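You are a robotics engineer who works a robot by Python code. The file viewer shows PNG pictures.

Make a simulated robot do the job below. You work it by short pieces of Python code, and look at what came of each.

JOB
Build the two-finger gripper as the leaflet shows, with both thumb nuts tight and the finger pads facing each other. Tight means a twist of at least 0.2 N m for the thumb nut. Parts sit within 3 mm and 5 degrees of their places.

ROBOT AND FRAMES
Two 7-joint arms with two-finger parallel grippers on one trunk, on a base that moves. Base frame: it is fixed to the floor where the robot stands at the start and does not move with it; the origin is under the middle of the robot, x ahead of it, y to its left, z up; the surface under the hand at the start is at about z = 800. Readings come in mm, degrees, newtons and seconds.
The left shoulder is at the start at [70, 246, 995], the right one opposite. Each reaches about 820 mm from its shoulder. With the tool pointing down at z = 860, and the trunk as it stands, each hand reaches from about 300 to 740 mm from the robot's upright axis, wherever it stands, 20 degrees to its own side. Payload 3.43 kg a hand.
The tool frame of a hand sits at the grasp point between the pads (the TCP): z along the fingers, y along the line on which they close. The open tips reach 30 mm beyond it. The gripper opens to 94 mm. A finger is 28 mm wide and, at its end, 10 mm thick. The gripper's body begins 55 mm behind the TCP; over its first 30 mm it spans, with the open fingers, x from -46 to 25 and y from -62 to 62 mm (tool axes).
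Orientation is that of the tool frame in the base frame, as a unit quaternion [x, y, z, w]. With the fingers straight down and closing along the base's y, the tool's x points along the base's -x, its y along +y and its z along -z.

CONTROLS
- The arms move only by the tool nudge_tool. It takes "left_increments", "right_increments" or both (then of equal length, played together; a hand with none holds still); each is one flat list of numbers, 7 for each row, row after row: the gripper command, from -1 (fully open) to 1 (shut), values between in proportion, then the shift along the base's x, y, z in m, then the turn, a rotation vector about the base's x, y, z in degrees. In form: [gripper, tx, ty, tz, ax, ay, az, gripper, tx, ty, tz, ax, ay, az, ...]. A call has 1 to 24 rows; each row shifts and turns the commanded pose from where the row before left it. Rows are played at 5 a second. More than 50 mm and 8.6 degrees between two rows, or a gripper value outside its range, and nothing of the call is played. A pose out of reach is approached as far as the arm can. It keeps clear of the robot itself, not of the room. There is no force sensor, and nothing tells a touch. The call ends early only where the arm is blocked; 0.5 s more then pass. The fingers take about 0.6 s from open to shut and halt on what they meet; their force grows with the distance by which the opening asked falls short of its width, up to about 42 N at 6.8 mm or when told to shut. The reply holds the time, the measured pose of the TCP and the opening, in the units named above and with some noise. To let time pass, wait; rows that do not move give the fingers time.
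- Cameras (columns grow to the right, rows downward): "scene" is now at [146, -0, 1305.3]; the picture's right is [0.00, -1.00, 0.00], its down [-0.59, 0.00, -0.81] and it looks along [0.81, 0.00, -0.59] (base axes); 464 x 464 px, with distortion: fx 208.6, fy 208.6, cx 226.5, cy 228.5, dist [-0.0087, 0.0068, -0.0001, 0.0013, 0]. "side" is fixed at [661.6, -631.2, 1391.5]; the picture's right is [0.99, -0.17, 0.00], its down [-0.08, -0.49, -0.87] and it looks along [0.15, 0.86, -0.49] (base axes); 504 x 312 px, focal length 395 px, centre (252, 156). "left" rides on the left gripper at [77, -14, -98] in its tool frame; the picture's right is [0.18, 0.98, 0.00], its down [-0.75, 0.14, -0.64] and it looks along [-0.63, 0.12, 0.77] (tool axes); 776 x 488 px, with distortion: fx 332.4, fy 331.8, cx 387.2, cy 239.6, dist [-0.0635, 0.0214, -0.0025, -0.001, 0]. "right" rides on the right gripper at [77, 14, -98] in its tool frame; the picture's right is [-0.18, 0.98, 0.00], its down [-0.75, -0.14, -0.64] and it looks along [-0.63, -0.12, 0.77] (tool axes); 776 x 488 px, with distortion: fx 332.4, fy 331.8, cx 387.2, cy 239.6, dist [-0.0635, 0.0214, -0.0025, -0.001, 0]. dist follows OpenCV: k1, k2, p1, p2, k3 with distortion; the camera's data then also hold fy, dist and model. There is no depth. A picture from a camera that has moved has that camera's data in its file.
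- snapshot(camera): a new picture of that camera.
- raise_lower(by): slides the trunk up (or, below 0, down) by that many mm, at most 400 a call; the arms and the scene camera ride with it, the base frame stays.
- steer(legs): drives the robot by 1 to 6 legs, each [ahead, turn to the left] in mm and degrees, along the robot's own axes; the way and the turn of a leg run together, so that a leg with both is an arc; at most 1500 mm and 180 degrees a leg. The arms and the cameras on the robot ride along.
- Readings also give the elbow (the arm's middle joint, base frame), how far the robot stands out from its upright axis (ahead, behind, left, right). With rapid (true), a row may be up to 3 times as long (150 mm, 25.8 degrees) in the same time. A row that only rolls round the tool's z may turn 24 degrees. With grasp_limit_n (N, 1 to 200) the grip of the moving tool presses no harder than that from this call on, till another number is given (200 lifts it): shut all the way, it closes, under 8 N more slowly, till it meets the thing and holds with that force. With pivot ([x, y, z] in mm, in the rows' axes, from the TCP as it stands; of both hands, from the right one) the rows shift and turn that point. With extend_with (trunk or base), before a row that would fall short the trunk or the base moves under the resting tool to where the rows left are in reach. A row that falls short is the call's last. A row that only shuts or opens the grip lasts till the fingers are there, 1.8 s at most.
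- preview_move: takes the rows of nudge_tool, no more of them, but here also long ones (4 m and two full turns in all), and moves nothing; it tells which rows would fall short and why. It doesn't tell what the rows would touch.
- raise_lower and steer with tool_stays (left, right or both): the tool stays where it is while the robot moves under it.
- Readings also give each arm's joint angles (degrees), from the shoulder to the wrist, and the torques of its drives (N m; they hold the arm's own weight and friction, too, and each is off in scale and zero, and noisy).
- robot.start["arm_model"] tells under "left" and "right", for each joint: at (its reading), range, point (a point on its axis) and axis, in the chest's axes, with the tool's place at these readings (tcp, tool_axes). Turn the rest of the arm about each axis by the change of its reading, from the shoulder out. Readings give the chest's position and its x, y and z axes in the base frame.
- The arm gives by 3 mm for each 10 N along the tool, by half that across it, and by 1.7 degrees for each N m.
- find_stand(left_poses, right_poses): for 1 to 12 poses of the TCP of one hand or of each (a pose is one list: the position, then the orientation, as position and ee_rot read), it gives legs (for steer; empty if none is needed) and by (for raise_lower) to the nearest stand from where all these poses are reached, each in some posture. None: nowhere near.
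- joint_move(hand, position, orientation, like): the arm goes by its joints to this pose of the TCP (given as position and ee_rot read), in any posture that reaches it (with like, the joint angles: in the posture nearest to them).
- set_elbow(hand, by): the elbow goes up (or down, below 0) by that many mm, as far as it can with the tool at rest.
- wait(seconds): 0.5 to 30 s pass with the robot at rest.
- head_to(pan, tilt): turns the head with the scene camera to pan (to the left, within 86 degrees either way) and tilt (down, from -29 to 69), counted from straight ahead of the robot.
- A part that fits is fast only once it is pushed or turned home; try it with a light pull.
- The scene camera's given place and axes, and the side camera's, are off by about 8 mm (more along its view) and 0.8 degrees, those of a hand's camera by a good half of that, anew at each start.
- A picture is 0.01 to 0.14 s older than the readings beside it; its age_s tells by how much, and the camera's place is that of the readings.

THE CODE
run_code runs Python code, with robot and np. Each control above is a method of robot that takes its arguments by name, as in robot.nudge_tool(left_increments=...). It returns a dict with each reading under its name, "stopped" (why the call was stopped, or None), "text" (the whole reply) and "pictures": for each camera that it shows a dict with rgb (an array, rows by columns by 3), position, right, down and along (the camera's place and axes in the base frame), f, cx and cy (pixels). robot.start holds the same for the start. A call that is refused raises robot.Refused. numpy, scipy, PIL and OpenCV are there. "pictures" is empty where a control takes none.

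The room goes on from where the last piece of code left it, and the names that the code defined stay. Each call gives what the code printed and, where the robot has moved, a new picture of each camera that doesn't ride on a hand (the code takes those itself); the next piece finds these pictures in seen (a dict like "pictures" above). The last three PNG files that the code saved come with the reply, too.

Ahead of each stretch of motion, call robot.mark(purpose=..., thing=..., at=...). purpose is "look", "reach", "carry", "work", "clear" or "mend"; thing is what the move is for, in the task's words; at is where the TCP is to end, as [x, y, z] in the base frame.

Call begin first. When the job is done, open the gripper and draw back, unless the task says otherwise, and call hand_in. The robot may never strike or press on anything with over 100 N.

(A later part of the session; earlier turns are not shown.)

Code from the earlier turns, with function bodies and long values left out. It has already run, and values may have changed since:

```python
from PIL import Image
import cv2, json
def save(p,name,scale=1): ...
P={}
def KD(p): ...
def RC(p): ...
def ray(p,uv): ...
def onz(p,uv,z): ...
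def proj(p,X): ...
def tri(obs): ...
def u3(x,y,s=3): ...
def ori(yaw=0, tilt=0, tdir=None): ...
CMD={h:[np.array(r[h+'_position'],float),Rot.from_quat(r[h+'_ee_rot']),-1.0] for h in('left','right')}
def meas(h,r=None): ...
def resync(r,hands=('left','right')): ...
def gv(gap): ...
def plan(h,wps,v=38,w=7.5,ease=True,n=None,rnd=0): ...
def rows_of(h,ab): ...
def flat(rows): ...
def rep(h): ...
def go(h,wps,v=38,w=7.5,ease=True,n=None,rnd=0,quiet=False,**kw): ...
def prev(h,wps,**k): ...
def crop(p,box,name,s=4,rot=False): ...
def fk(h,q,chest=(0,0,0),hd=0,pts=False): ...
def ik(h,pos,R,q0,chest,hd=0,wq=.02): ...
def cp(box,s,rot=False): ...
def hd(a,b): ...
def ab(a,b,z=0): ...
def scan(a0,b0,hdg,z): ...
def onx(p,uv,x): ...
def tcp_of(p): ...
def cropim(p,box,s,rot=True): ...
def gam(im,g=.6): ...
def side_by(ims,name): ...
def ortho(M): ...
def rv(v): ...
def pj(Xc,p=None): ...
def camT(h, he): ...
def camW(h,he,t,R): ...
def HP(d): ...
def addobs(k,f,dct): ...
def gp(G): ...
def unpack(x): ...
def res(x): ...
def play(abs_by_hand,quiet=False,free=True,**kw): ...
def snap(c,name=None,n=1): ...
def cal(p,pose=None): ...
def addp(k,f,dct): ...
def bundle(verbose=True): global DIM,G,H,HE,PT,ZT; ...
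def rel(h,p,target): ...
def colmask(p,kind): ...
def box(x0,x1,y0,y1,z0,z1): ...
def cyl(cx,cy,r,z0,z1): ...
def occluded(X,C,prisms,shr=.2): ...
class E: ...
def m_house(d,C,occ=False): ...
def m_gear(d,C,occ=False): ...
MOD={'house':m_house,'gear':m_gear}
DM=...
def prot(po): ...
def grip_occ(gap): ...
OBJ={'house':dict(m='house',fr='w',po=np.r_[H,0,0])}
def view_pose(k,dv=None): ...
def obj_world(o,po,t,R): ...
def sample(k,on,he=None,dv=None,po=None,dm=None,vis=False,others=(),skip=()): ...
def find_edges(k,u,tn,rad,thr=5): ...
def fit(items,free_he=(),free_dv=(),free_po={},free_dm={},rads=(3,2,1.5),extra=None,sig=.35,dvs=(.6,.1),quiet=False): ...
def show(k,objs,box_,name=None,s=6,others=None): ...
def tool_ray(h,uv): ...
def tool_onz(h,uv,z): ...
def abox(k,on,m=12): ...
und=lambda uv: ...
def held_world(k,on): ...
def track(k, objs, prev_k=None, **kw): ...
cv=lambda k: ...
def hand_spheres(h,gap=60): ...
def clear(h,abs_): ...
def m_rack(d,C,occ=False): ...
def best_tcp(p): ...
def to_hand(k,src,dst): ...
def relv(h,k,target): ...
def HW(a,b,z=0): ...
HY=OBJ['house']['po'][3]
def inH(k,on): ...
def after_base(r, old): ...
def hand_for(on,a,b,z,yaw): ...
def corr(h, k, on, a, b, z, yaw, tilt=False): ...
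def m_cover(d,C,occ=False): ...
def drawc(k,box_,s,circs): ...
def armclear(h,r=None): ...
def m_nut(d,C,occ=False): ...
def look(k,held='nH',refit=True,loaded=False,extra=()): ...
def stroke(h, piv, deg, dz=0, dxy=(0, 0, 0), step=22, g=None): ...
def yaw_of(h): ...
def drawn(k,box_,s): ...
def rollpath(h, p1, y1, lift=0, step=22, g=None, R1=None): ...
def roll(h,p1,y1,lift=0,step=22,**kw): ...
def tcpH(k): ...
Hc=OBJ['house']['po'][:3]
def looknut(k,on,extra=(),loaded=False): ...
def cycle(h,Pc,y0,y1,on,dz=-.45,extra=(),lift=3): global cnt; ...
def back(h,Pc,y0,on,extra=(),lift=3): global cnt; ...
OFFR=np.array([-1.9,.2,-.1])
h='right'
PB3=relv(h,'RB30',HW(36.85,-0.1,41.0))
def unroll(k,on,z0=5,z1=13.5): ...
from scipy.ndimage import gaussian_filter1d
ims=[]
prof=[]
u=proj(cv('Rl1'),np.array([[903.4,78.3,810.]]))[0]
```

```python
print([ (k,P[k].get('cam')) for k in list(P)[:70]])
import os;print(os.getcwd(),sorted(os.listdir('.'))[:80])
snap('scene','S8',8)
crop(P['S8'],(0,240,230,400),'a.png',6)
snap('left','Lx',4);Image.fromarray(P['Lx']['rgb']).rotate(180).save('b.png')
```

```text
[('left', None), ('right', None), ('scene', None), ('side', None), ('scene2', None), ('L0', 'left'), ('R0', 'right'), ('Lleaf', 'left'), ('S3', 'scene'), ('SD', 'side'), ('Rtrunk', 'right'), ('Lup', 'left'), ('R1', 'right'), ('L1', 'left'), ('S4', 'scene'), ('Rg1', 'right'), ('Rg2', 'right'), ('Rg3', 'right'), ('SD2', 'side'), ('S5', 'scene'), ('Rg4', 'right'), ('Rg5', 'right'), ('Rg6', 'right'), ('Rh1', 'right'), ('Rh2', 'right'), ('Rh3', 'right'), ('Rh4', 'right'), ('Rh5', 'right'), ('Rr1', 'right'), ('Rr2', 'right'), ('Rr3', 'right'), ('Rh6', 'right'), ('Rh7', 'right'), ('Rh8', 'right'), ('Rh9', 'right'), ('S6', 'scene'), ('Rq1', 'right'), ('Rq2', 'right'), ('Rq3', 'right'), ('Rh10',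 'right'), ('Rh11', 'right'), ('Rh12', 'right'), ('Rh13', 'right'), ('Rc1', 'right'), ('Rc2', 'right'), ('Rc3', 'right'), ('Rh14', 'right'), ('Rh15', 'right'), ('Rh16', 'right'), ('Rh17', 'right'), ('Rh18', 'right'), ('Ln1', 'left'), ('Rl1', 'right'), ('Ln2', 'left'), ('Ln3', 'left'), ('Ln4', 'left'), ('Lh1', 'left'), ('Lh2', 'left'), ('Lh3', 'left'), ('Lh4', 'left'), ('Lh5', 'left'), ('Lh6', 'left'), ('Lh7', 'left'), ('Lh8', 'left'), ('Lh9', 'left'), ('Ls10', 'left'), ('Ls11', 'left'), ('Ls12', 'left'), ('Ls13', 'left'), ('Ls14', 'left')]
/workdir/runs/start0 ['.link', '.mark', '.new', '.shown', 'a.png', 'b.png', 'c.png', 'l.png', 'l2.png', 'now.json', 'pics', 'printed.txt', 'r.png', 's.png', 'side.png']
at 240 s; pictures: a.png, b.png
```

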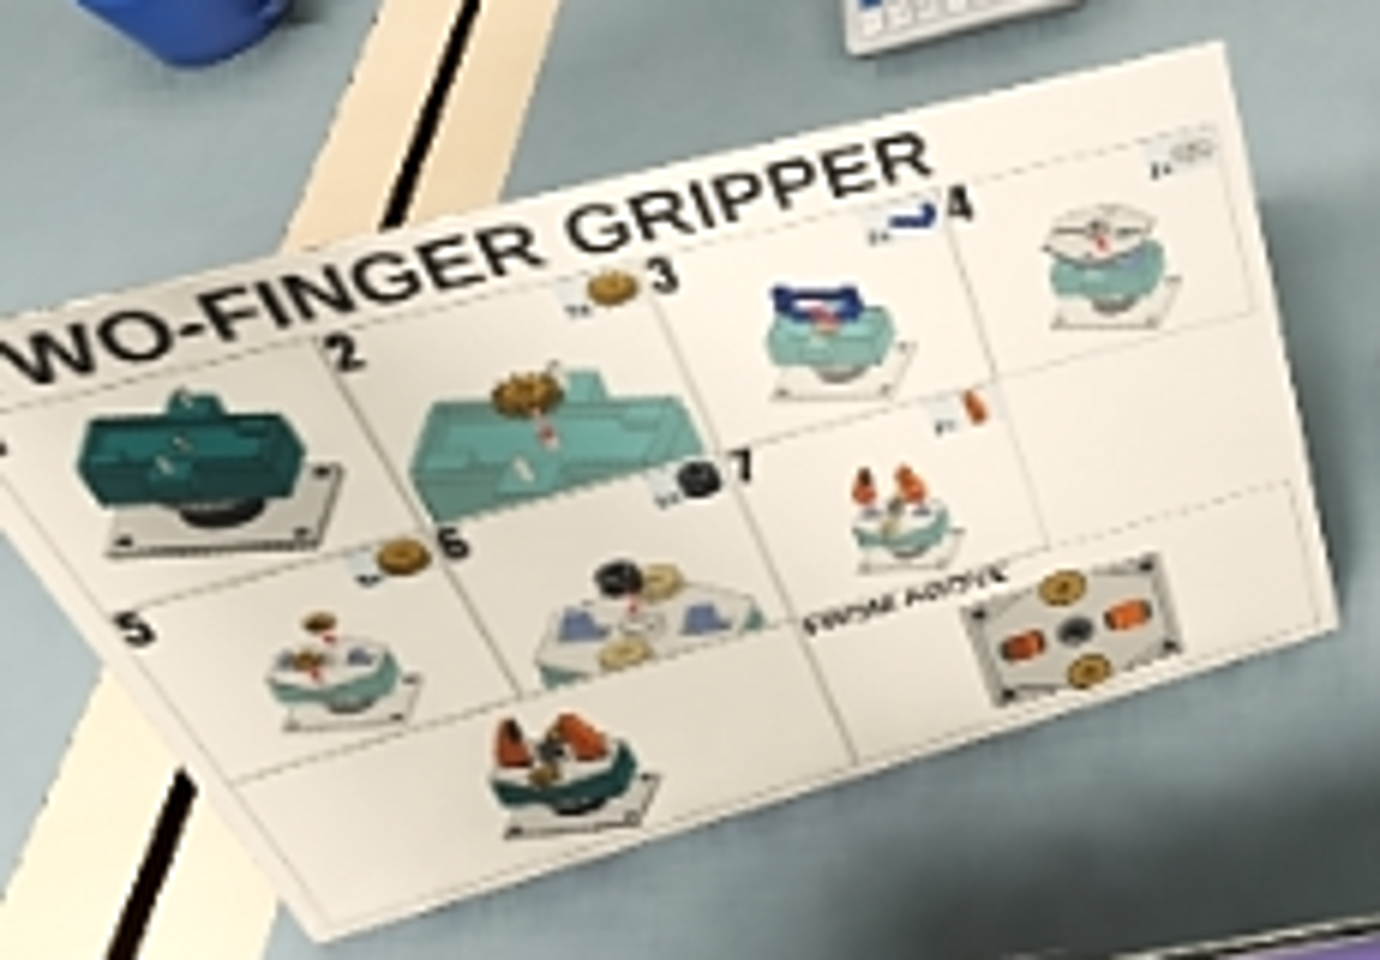

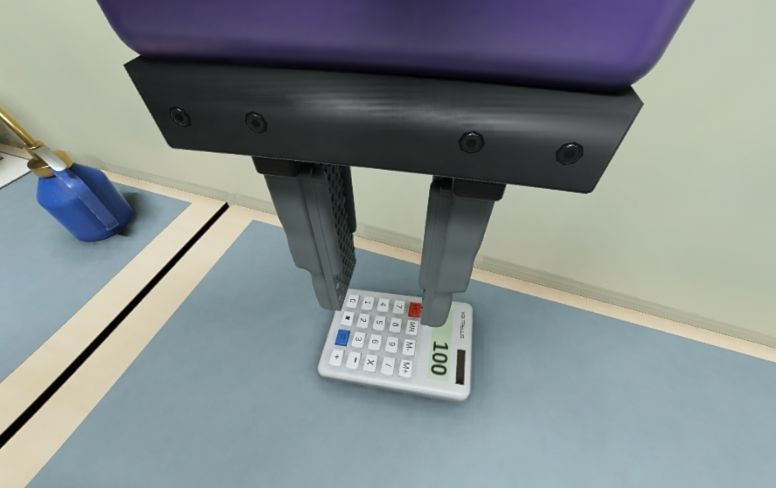

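```python
def m_cap(d,C,occ=False):
    if occ: return [cyl(0,0,d['r']+.1,0,d['hs'])]
    e=E(C);e.circ(0,0,d['h'],d['ro'],24,'ro');e.circ(0,0,d['h'],d['ri'],18,'ri');e.circ(0,0,0,d['r'],15,'bot',1);e.sil(0,0,d['r'],0,d['hs'],4,'sil');e.circ(0,0,d['hs'],d['r'],13,'sh',-1);return e
MOD['cap']=m_cap;DM['cap']=dict(r=10.6,h=16,ro=7.2,ri=5,hs=12.5)
c=cv('Rl1');bx=(int(u[0])-45,int(u[1])-45,int(u[0])+45,int(u[1])+45)
f=cp(bx,10,True)
def dm_guess():
    # bottom front and ring centre
    pb=onz(c,f(460,728),800.1);pl=onz(c,f(285,580),803);pr=onz(c,f(638,570),803);print(pb,pl,pr,np.linalg.norm(pl-pr))
    for z in(812,814,816,818): print(z,onz(c,f(463,443),z),np.linalg.norm(onz(c,f(337,443),z)-onz(c,f(590,443),z)))
dm_guess()
```

```text
[893.61  68.83 800.1 ] [893.   82.1 803. ] [907.22  66.19 803.  ] 21.341735939182712
812 [903.4   76.86 812.  ] 14.94933175169784
814 [902.63  76.24 814.  ] 14.783578105378032
816 [901.86  75.61 816.  ] 14.617824459058232
818 [901.09  74.98 818.  ] 14.452070812738496
at 240 s; pictures: none, as the robot has not moved
```

```python
OBJ['cap']=dict(m='cap',fr='w',po=np.array([901.8,75.5,800.1,0,0,0]));DM['cap'].update(h=16,ro=7.3,ri=5.0,r=10.7,hs=12.5)
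fit([('Rl1','cap')],free_po={'cap':[3,3,0,0,0,0]},free_dm={'cap':['r','h','ro','ri','hs']},rads=(3,2,1.3))
show('Rl1',['cap'],bx,'a.png',10)
print(P['Rl1']['cmd0'][0],view_pose('Rl1')[0])
```

```text
Rl1 cap 78 med|e| 0.06 dv None
cap [901.9   75.68 800.1    0.     0.     0.  ]
cap {'r': 10.81, 'h': 15.83, 'ro': 7.17, 'ri': 5.19, 'hs': 13.56}
[898.45  76.28 900.  ] [896.95  76.27 899.38]
at 240 s; pictures: a.png
```

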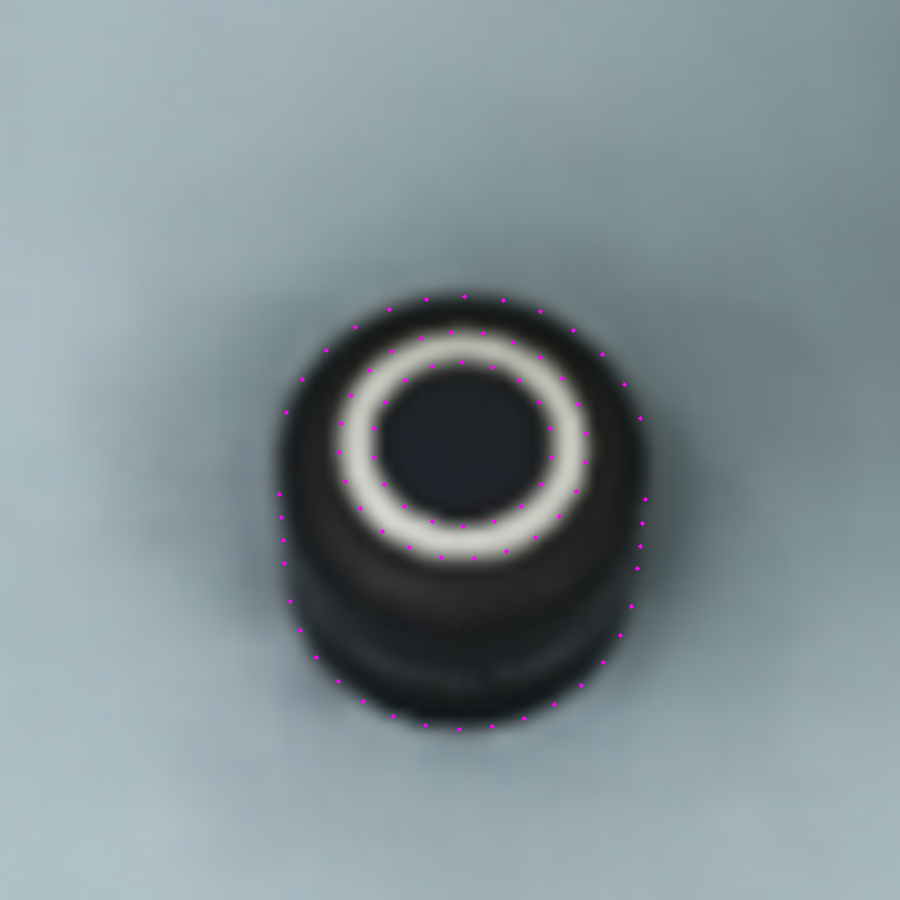

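```python
capG=np.array([901.9+1.5,75.7,800.1+34.5+.5])
wps=[(PB3+[0,0,35],None,gv(36)),(np.array([800,100,950.]),ori(HY+4),gv(44)),(capG+[0,0,36],ori(HY+5),gv(44))]
prev(h,wps+[(capG,None,None)])
print(clear(h,plan(h,wps,rnd=1.2)))
```

```text
every row is in reach
[ 41  54  74 100 129 157 182 208 233 260 288 301]
at 240 s; pictures: scene, side
```

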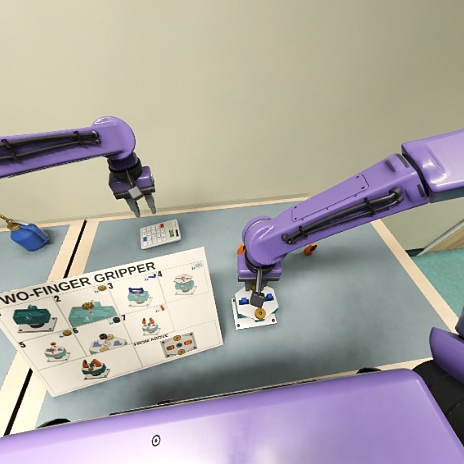

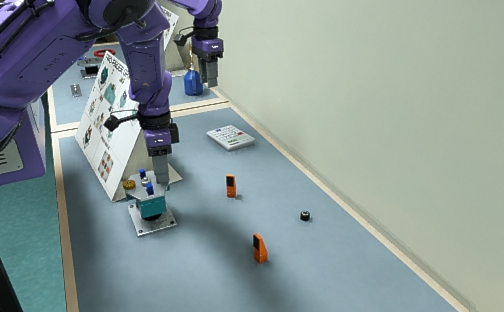

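```python
robot.mark(purpose='clear',thing='far thumb nut',at=list(map(float,PB3+[0,0,35])))
go(h,[(None,None,gv(34))],n=1,quiet=True)
robot.mark(purpose='reach',thing='black cap',at=list(map(float,capG)))
wps=[(PB3+[0,0,38],None,gv(36)),(np.array([800,100,955.]),ori(HY),gv(44)),(np.array([880,80,905.]),None,None),(capG+[0,0,33],ori(HY),gv(44))]
go(h,wps,v=34,rnd=.7);rep(h)
snap(h,'Rl2',5)
fit([('Rl2','cap')],free_po={'cap':[3,3,0,0,0,0]},rads=(6,3,1.5))
u=proj(cv('Rl2'),OBJ['cap']['po'][None,:3]+[0,0,8])[0];bx=(int(u[0])-70,int(u[1])-60,int(u[0])+70,int(u[1])+80)
show('Rl2',['cap'],bx,'a.png',6);print(view_pose('Rl2')[0]-CMD[h][0])
```

```text
right t 243.3 pos [901.4  75.6 868. ] err [-2.  -0.1 -0.1] rerr [-0.15  0.21 -0.36] gap 44.0 
   q [101.4, 25.4, 44.8, 57.8, -35.7, -75.3, 41.1] tq [19.34, -0.44, 3.81, -4.5, 0.05, 0.01, -0.2] elb [639.5, -80.9, 1192.2]
right t 243.3 pos [901.4  75.6 868. ] err [-2.  -0.1 -0.1] rerr [-0.15  0.21 -0.36] gap 44.0 
   q [101.4, 25.4, 44.8, 57.8, -35.7, -75.3, 41.1] tq [19.34, -0.44, 3.81, -4.5, 0.05, 0.01, -0.2] elb [639.5, -80.9, 1192.2]
Rl2 cap 78 med|e| 0.08 dv None
cap [901.82  76.6  800.1    0.     0.     0.  ]
[-1.56  0.17 -0.19]
at 243 s; pictures: scene, side, a.png
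```

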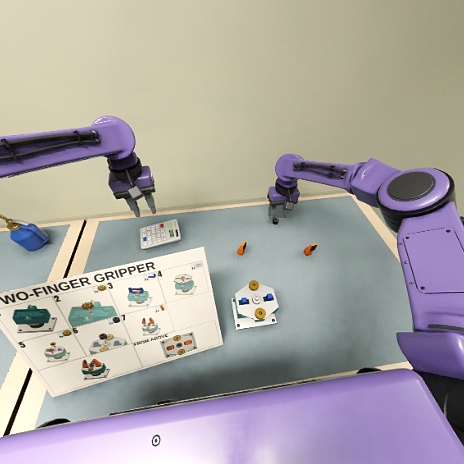

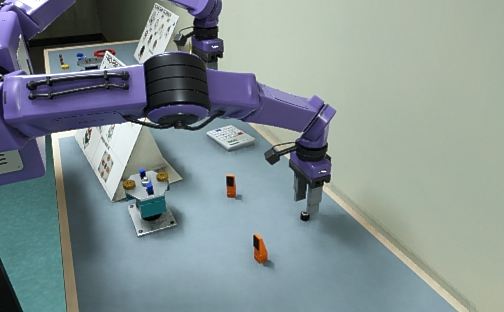

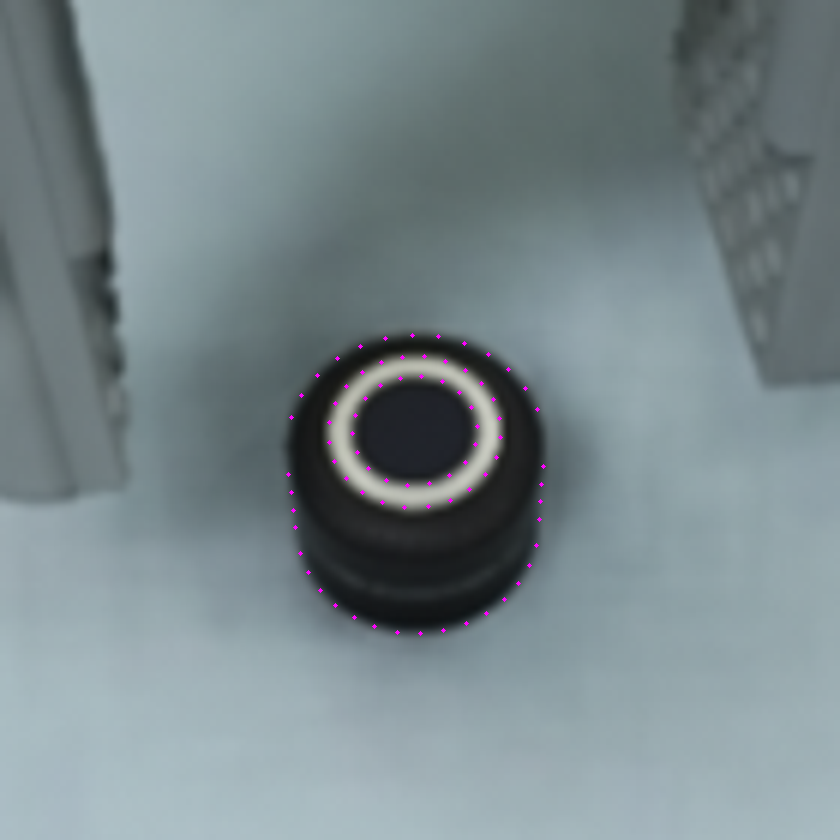

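```python
capG=relv(h,'Rl2',OBJ['cap']['po'][:3]+[0,0,34.2])
robot.mark(purpose='reach',thing='black cap',at=list(map(float,capG)))
go(h,[(capG,None,None)],v=10,quiet=True);rep(h)
snap(h,'Rl3',5)
fit([('Rl3','cap')],free_po={'cap':[3,3,0,0,0,0]},rads=(6,3,1.5))
u=proj(cv('Rl3'),OBJ['cap']['po'][None,:3]+[0,0,8])[0];bx=(int(u[0])-90,int(u[1])-60,int(u[0])+90,int(u[1])+80)
show('Rl3',['cap'],bx,'a.png',6);print(to_hand('Rl3','cap','capH'))
```

```text
right t 244.7 pos [902.5  76.9 835.1] err [-0.88  0.48  0.61] rerr [-0.13  0.1  -0.36] gap 44.0 
   q [97.5, 24.2, 45.3, 55.2, -37.2, -72.8, 39.8] tq [19.28, 0.19, 3.81, -4.69, 0.03, 0.1, -0.24] elb [641.2, -78.3, 1169.4]
Rl3 cap 78 med|e| 0.18 dv None
cap [901.9   75.74 800.1    0.     0.     0.  ]
[ -0.6   -0.77 -34.56 -15.74   0.07  -0.02]
at 245 s; pictures: scene, side, a.png
```

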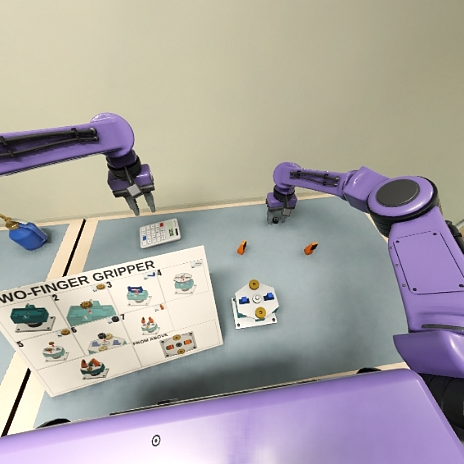

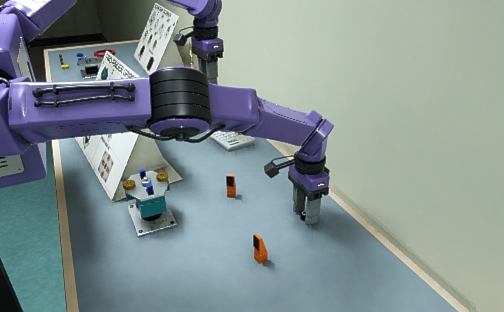

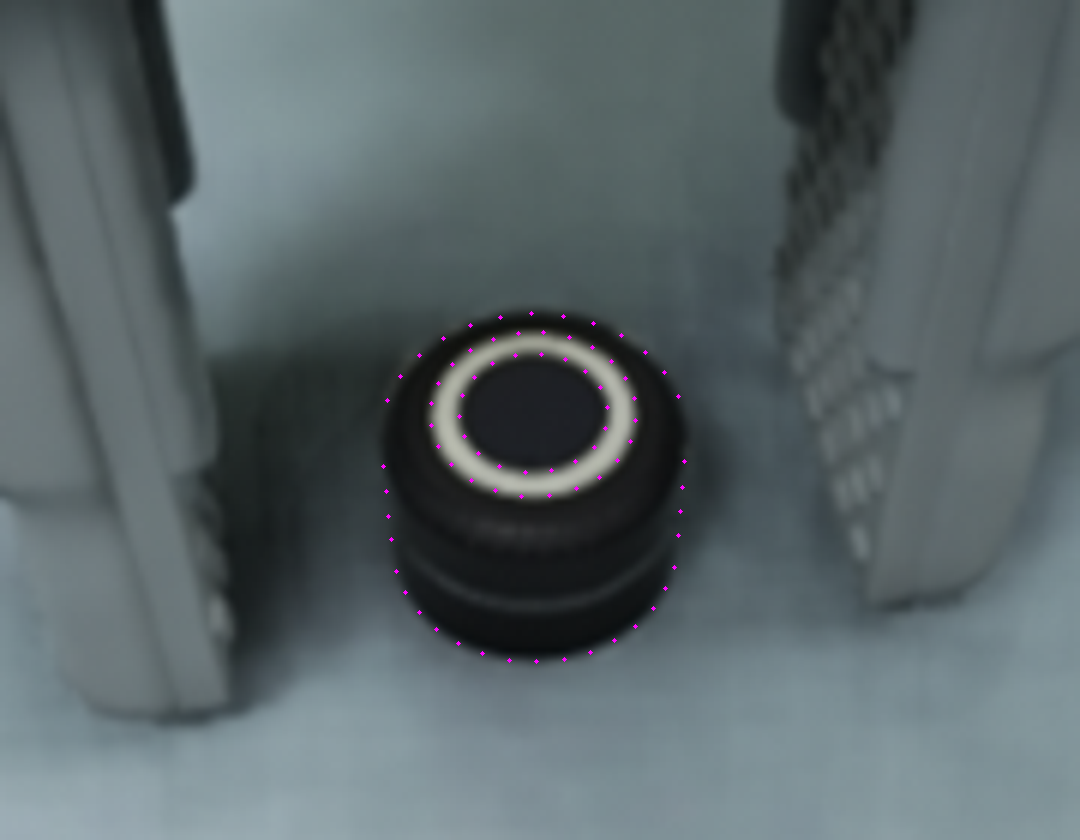

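```python
fit([(k,'cap') for k in('Rl1','Rl2','Rl3')],free_dv=['Rl1','Rl2','Rl3'],free_po={'cap':[3,3,0,0,0,0]},free_dm={'cap':['r','h','ro','ri','hs']},rads=(2,1.3))
go(h,[(None,None,1)],n=1,quiet=True);rep(h)
snap(h,'Rl4',5);P['Rl4']['dv']=P['Rl3']['dv'].copy()
to_hand('Rl3','cap','capH');print(OBJ['capH']['po']);OBJ['capH']['po'][3:]=0
fit([('Rl4','capH')],free_po={'capH':[2,2,1,0,0,0]},rads=(4,2,1.3))
show('Rl4',['capH'],bx,'a.png',6)
```

```text
Rl1 cap 78 med|e| 0.06 dv [ 0.09  0.38 -0.24  0.02 -0.01  0.  ]
Rl2 cap 78 med|e| 0.06 dv [ 0.1  -0.6   0.06 -0.01  0.   -0.  ]
Rl3 cap 78 med|e| 0.11 dv [-0.19  0.21  0.38 -0.    0.   -0.  ]
cap [901.87  75.97 800.1    0.     0.     0.  ]
cap {'r': 10.72, 'h': 15.93, 'ro': 7.12, 'ri': 5.23, 'hs': 13.86}
right t 245.2 pos [902.8  76.7 834.8] err [-0.58  0.28  0.31] rerr [-0.13  0.1  -0.36] gap 20.5 
   q [97.4, 24.2, 45.3, 55.0, -37.2, -72.8, 39.8] tq [19.67, -0.05, 3.74, -4.43, 0.09, 0.01, -0.21] elb [645.1, -77.9, 1170.4]
[ -0.43  -0.8  -34.95 -15.74   0.07  -0.03]
Rl4 capH 63 med|e| 0.09 dv [-0.19  0.21  0.38 -0.    0.   -0.  ]
capH [ -0.44   0.17 -34.66   0.     0.     0.  ]
at 245 s; pictures: scene, side, a.png
```

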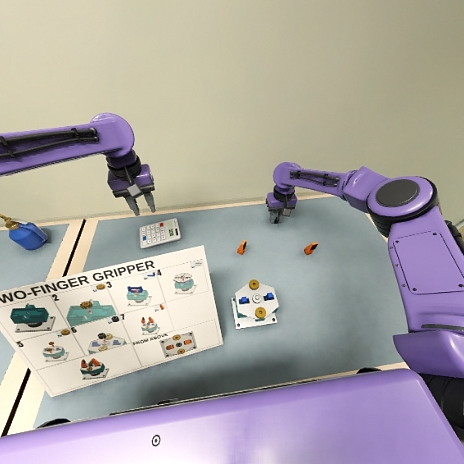

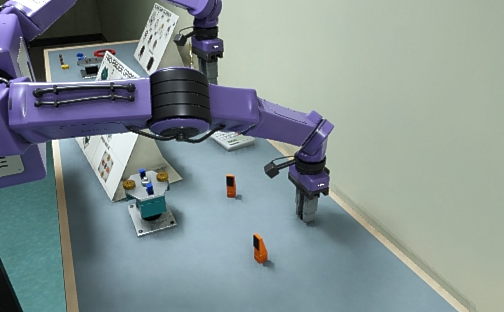

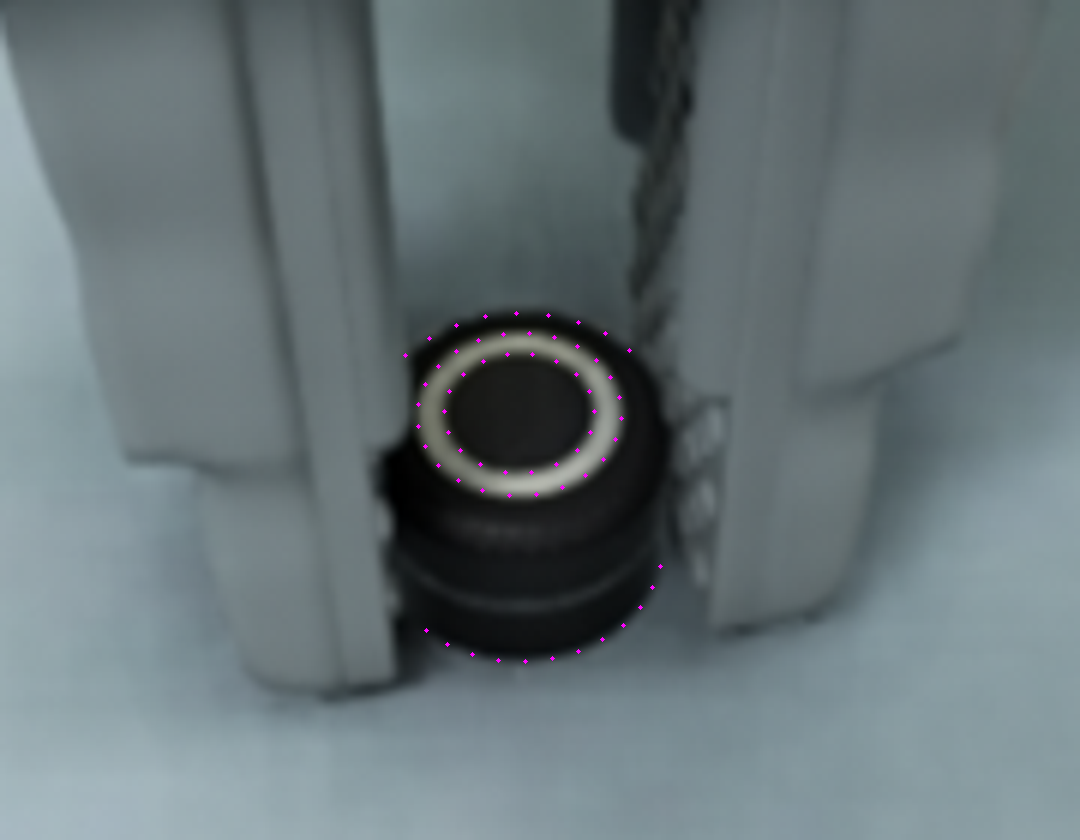

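```python
tp,tR=hand_for('capH',.3,.4,30,0);tp=tp-OFFR;print(tp)
robot.mark(purpose='carry',thing='black cap',at=list(map(float,tp-[0,0,14])))
wps=[(CMD[h][0]+[0,0,45],None,None),(np.array([800,98,955.]),None,None),(tp+[45,-8,18],None,None),(tp,tR,None)]
print(clear(h,plan(h,wps,v=34,rnd=.7)))
go(h,wps,v=34,rnd=.7,quiet=True);rep(h)
look('Rk1',held='capH',extra=('nA','nB'))
show('Rk1',['capH','cover','nA','nB'],(270,140,510,380),'a.png',4)
```

```text
[547.69 141.54 952.95]
[292 285 261 236 213 191 170 148 122  98  77  62  53  50]
right t 248.6 pos [546.4 142.5 953.5] err [-1.29  0.96  0.55] rerr [-0.26  0.19 -0.36] gap 20.5 
   q [141.7, 26.7, 42.6, 138.7, -51.1, -56.1, 97.7] tq [9.84, 1.22, 3.27, -3.19, 0.16, 0.04, -0.21] elb [558.3, -115.1, 1360.8]
Rk1 part in housing [-0.52  1.21 30.83 -0.41 -0.01  0.25] in hand [ -0.45   0.18 -34.66] true-cmd [-2.76  0.8   0.72]
at 249 s; pictures: scene, side, a.png
```

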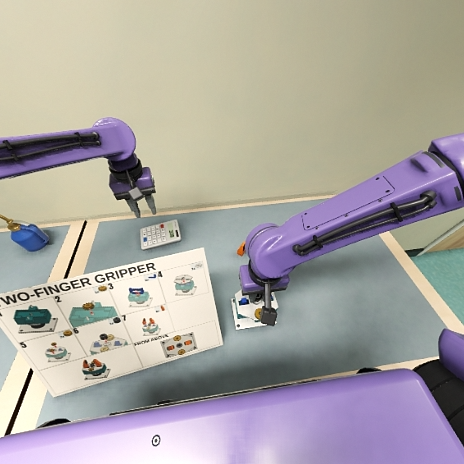

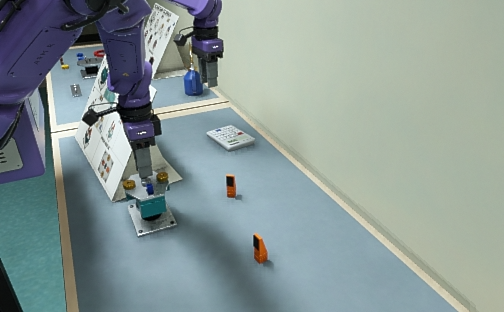

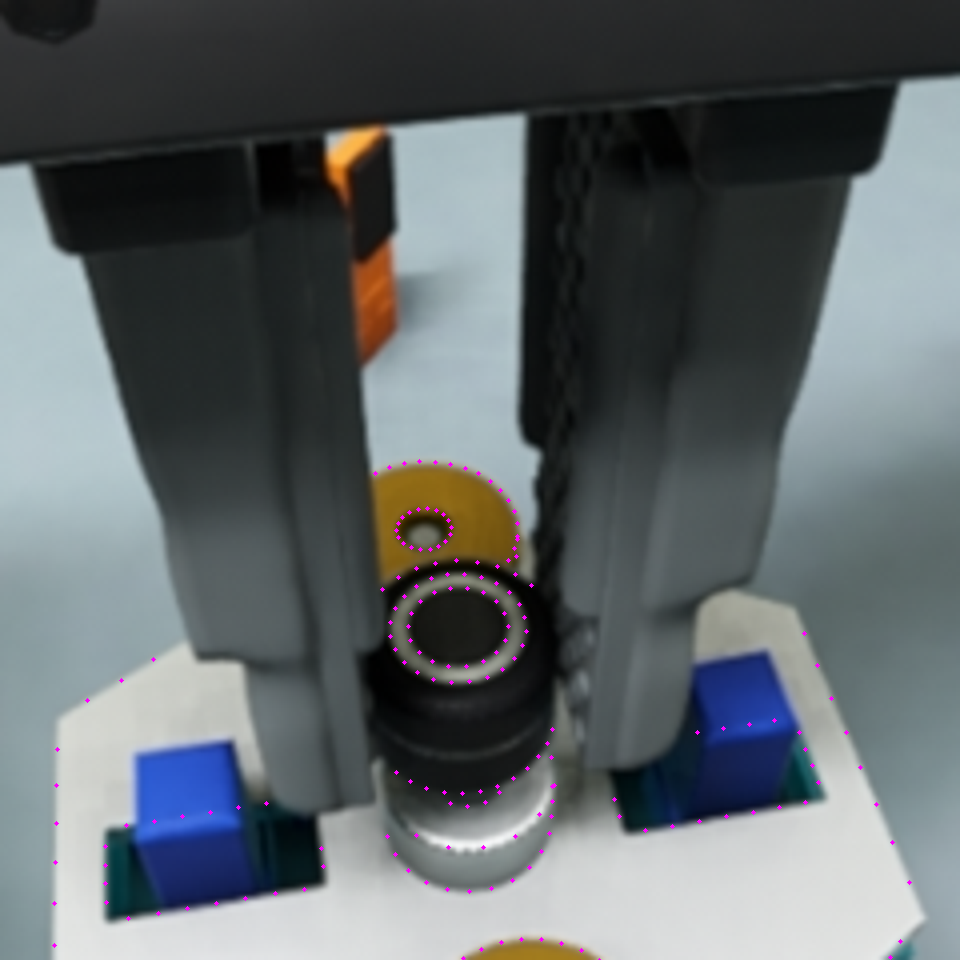

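```python
ks=['RB30','RB0','RBm36','RBm42','RC15','Rk1']
its=[]
for k in ks:
    oth=('nA','nB','r1','r2')+(('capH',) if k=='Rk1' else ())
    its+=[(k,'house',oth+('cover',)),(k,'cover',oth,('bosstop','bot','hole'))]
print(OBJ['cover']['po'])
fit(its,free_dv=ks,free_po={'cover':[.5,.5,0,.5,0,0]},rads=(2,1.3),dvs=(1.5,.15))
cc=rv([0,0,HY]).T@(OBJ['cover']['po'][:3]-Hc);print(cc,inH('Rk1','capH'))
```

```text
[545.32 141.78 888.19  16.3    0.     0.  ]
RB30 house 0 med|e| None dv [-0.99 -0.31 -0.95 -0.07 -0.15  0.04]
RB30 cover 96 med|e| 0.19 dv [-0.99 -0.31 -0.95 -0.07 -0.15  0.04]
RB0 house 5 med|e| 0.12 dv [-0.14 -0.93 -0.41  0.03 -0.12  0.01]
RB0 cover 96 med|e| 0.23 dv [-0.14 -0.93 -0.41  0.03 -0.12  0.01]
RBm36 house 13 med|e| 0.42 dv [-0.56 -0.75 -0.54 -0.06 -0.02  0.01]
RBm36 cover 91 med|e| 0.31 dv [-0.56 -0.75 -0.54 -0.06 -0.02  0.01]
RBm42 house 17 med|e| 0.64 dv [-0.85 -0.36 -0.2   0.04  0.04 -0.27]
RBm42 cover 92 med|e| 0.28 dv [-0.85 -0.36 -0.2   0.04  0.04 -0.27]
RC15 house 7 med|e| 0.05 dv [ 0.32 -0.72 -0.97  0.09 -0.13 -0.01]
RC15 cover 97 med|e| 0.24 dv [ 0.32 -0.72 -0.97  0.09 -0.13 -0.01]
Rk1 house 43 med|e| 0.19 dv [-1.34  0.1   0.44  0.19 -0.03 -0.09]
Rk1 cover 79 med|e| 0.12 dv [-1.34  0.1   0.44  0.19 -0.03 -0.09]
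cover [545.14 141.56 888.19  16.36   0.     0.  ]
[0.06 0.24 0.  ] [-0.69  1.07 30.68 -0.38  0.    0.12]
at 249 s; pictures: none, as the robot has not moved
```

```python
p,R=corr(h,'Rk1','capH',cc[0],cc[1],23.6,None)
go(h,[(p,R,None)],n=2,quiet=True);rep(h)
look('Rk2',held='capH',extra=('nA','nB'))
show('Rk2',['capH','cover','nA','nB'],(290,130,490,300),'a.png',5)
```

```text
right t 249.3 pos [546.9 141.3 946.3] err [-1.75  0.35  0.43] rerr [-0.26  0.19 -0.36] gap 20.5 
   q [140.8, 26.1, 41.7, 138.5, -52.8, -54.9, 97.8] tq [9.99, 0.5, 3.02, -3.22, 0.03, 0.08, -0.14] elb [559.7, -111.6, 1358.4]
Rk2 part in housing [ 0.15 -0.04 23.76 -0.36 -0.03  0.16] in hand [ -0.46   0.19 -34.66] true-cmd [-2.77  0.37  0.74]
at 249 s; pictures: scene, side, a.png
```

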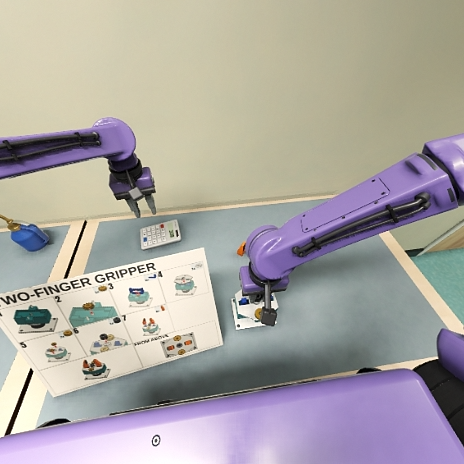

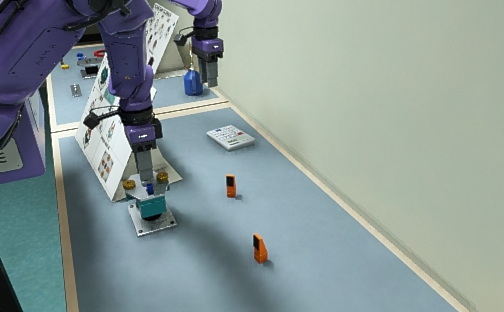

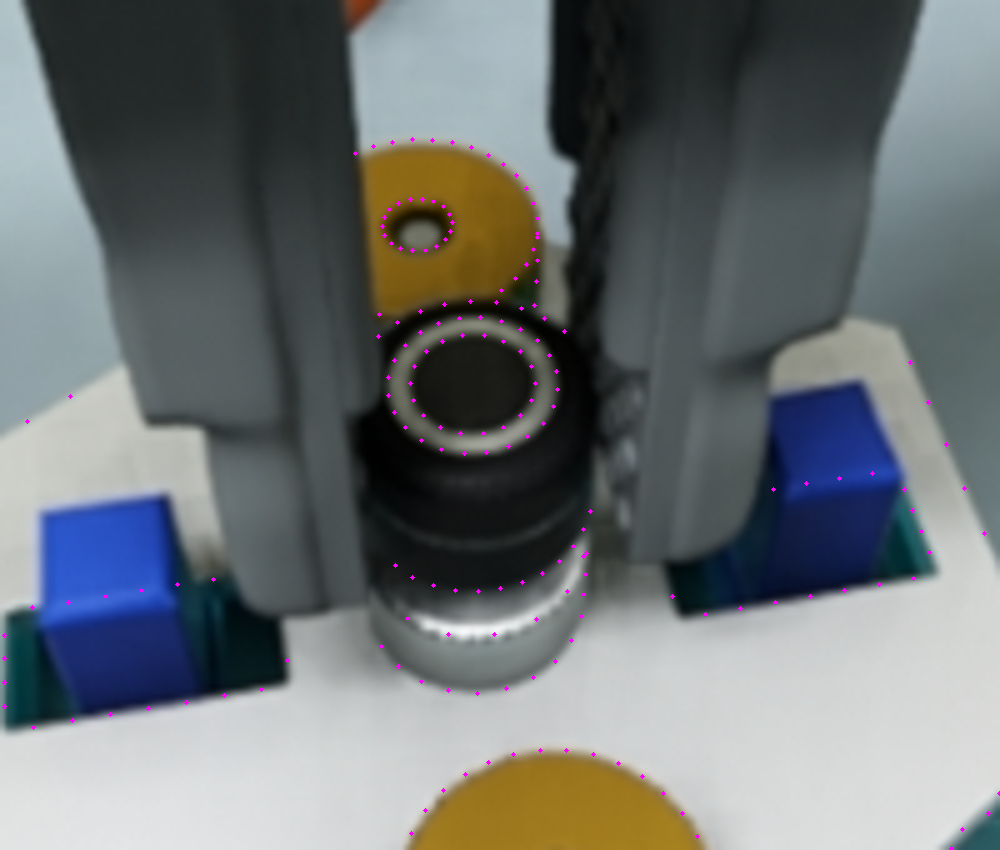

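```python
p,R=corr(h,'Rk2','capH',cc[0],cc[1],16.0,None)
robot.mark(purpose='work',thing='black cap',at=list(map(float,p)))
go(h,[(p,R,None)],n=4,quiet=True);rep(h)
def lookc(k,on='capH',loaded=True,fr=[2,2,2,0,0,0],extra=('nA','nB')):
    look(k,held=on,refit=False,extra=extra,loaded=loaded)
    fit([(k,on)],free_po={on:fr},rads=(3,1.5),quiet=True);print('  refit',inH(k,on),OBJ[on]['po'])
lookc('Rk3')
show('Rk3',['capH','cover','nA','nB'],(290,130,490,300),'a.png',5)
```

```text
right t 250.4 pos [547.8 142.4 939.3] err [-0.68  1.21  1.19] rerr [-0.26  0.19 -0.36] gap 20.5 
   q [139.9, 25.2, 41.1, 138.3, -54.5, -53.5, 98.3] tq [10.23, 0.42, 2.95, -3.21, 0.01, 0.13, -0.16] elb [561.3, -105.2, 1355.5]
Rk3 part in housing [ 0.16  0.28 16.38 -0.39 -0.07  0.16] in hand [ -0.46   0.19 -34.66] true-cmd [-2.69  0.46  1.12]
  refit [ 0.57  0.21 15.88 -0.39 -0.07  0.16] [ -0.05   0.11 -35.16   0.     0.     0.  ]
at 250 s; pictures: scene, side, a.png
```

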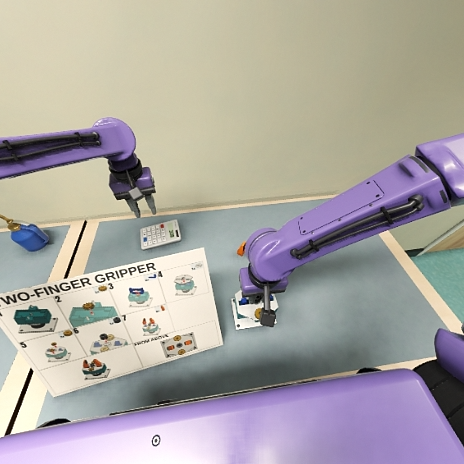

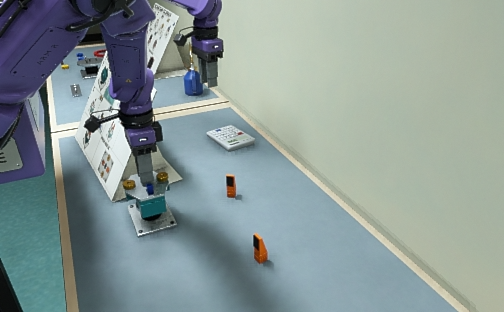

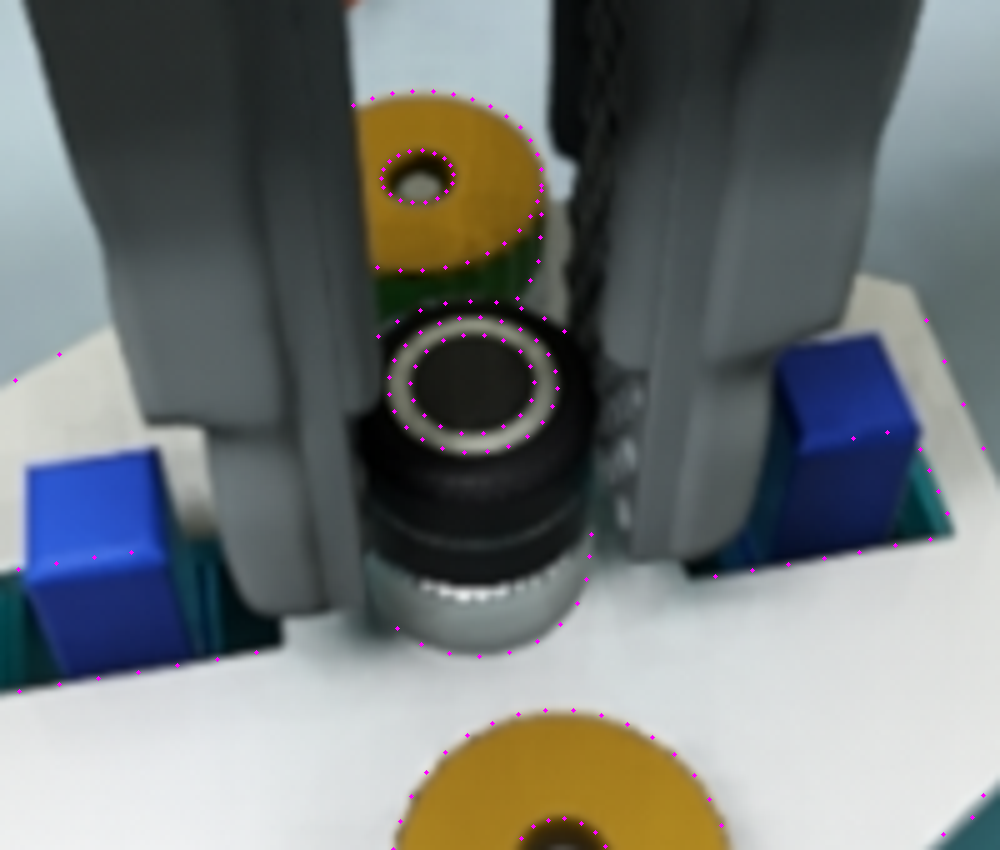

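```python
OBJ['capH']['po'][:3]=[-.46,.19,-34.66]
pK=CMD[h][0].copy()
go(h,[(pK-[0,0,6],None,None)],n=3,quiet=True);rep(h)
lookc('Rk4',fr=[0,1,2,0,0,0])
show('Rk4',['capH','cover','nA','nB'],(290,130,490,300),'a.png',5)
```

```text
right t 251.3 pos [547.4 142.3 939.4] err [-1.08  1.11  7.29] rerr [-0.13  0.1  -0.23] gap 20.5 
   q [140.0, 24.9, 41.0, 138.3, -54.7, -53.3, 98.4] tq [6.31, -1.2, 0.58, -1.6, 0.19, 0.62, -0.24] elb [565.1, -106.2, 1354.9]
Rk4 part in housing [-0.11  0.3  16.45 -0.37 -0.1  -0.04] in hand [ -0.46   0.19 -34.66] true-cmd [-3.08  0.39  7.19]
  refit [-0.11  0.29 16.47 -0.37 -0.1  -0.04] [ -0.46   0.17 -34.64   0.     0.     0.  ]
at 251 s; pictures: scene, side, a.png
```

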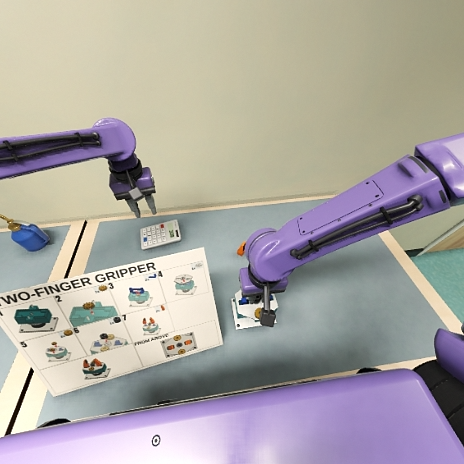

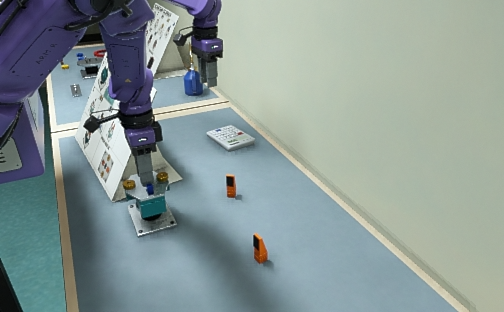

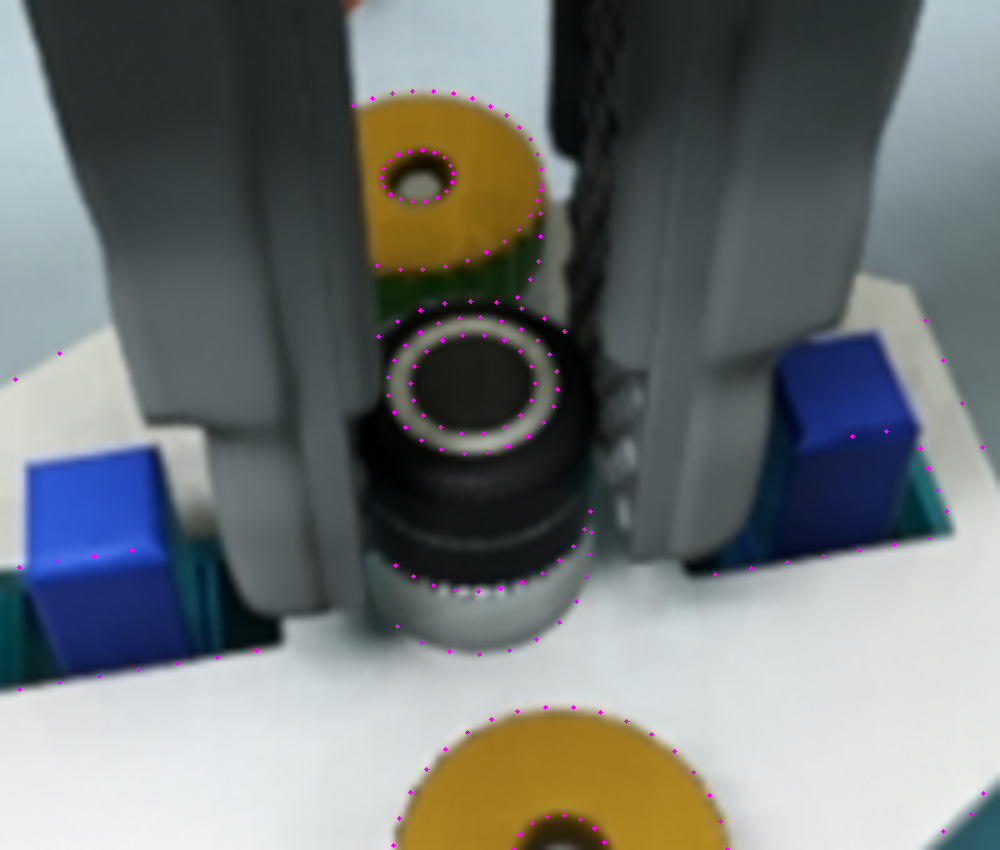

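```python
go(h,[(pK+[0,0,2.0],None,None)],n=2,quiet=True);rep(h)
lookc('Rk5',fr=[0,1,2,0,0,0])
def flow(k1,k2,box):
    a,b=[cv2.cvtColor(P[k]['rgb'],cv2.COLOR_RGB2GRAY).astype(np.float32)[box[1]:box[3],box[0]:box[2]] for k in(k1,k2)]
    W=np.eye(2,3,dtype=np.float32);c_,W=cv2.findTransformECC(a,b,W,cv2.MOTION_TRANSLATION,(3,100,1e-6),None,1);return W[:,2].round(2),round(c_,3)
for k in('Rk2','Rk3','Rk5'): print(k,[flow('Rk4',k,b) for b in((350,115,410,165),(440,160,490,215),(380,205,410,235))] if k!='Rk2' else '')
show('Rk5',['capH','cover','nA','nB'],(290,130,490,300),'a.png',5)
```

```text
right t 252.0 pos [547.5 142.3 939.4] err [-0.98  1.11 -0.71] rerr [-0.15  0.21 -0.23] gap 20.5 
   q [140.3, 25.0, 41.0, 138.5, -54.3, -53.2, 98.2] tq [11.44, 0.84, 3.4, -3.61, -0.07, 0.04, -0.16] elb [560.7, -104.7, 1357.2]
Rk5 part in housing [-0.12  0.29 16.49 -0.41 -0.04  0.13] in hand [ -0.46   0.17 -34.64] true-cmd [-2.98  0.37 -0.79]
  refit [-0.12  0.29 16.49 -0.41 -0.04  0.13] [ -0.46   0.18 -34.64   0.     0.     0.  ]
Rk2 
Rk3 [(array([-0.07, -0.72], dtype=float32), 0.998), (array([-0.05, -0.44], dtype=float32), 0.978), (array([0.  , 0.02], dtype=float32), 1.0)]
Rk5 [(array([ 0.04, -0.16], dtype=float32), 0.998), (array([-0.02, -0.04], dtype=float32), 0.999), (array([0.02, 0.02], dtype=float32), 1.0)]
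at 252 s; pictures: scene, side, a.png
```

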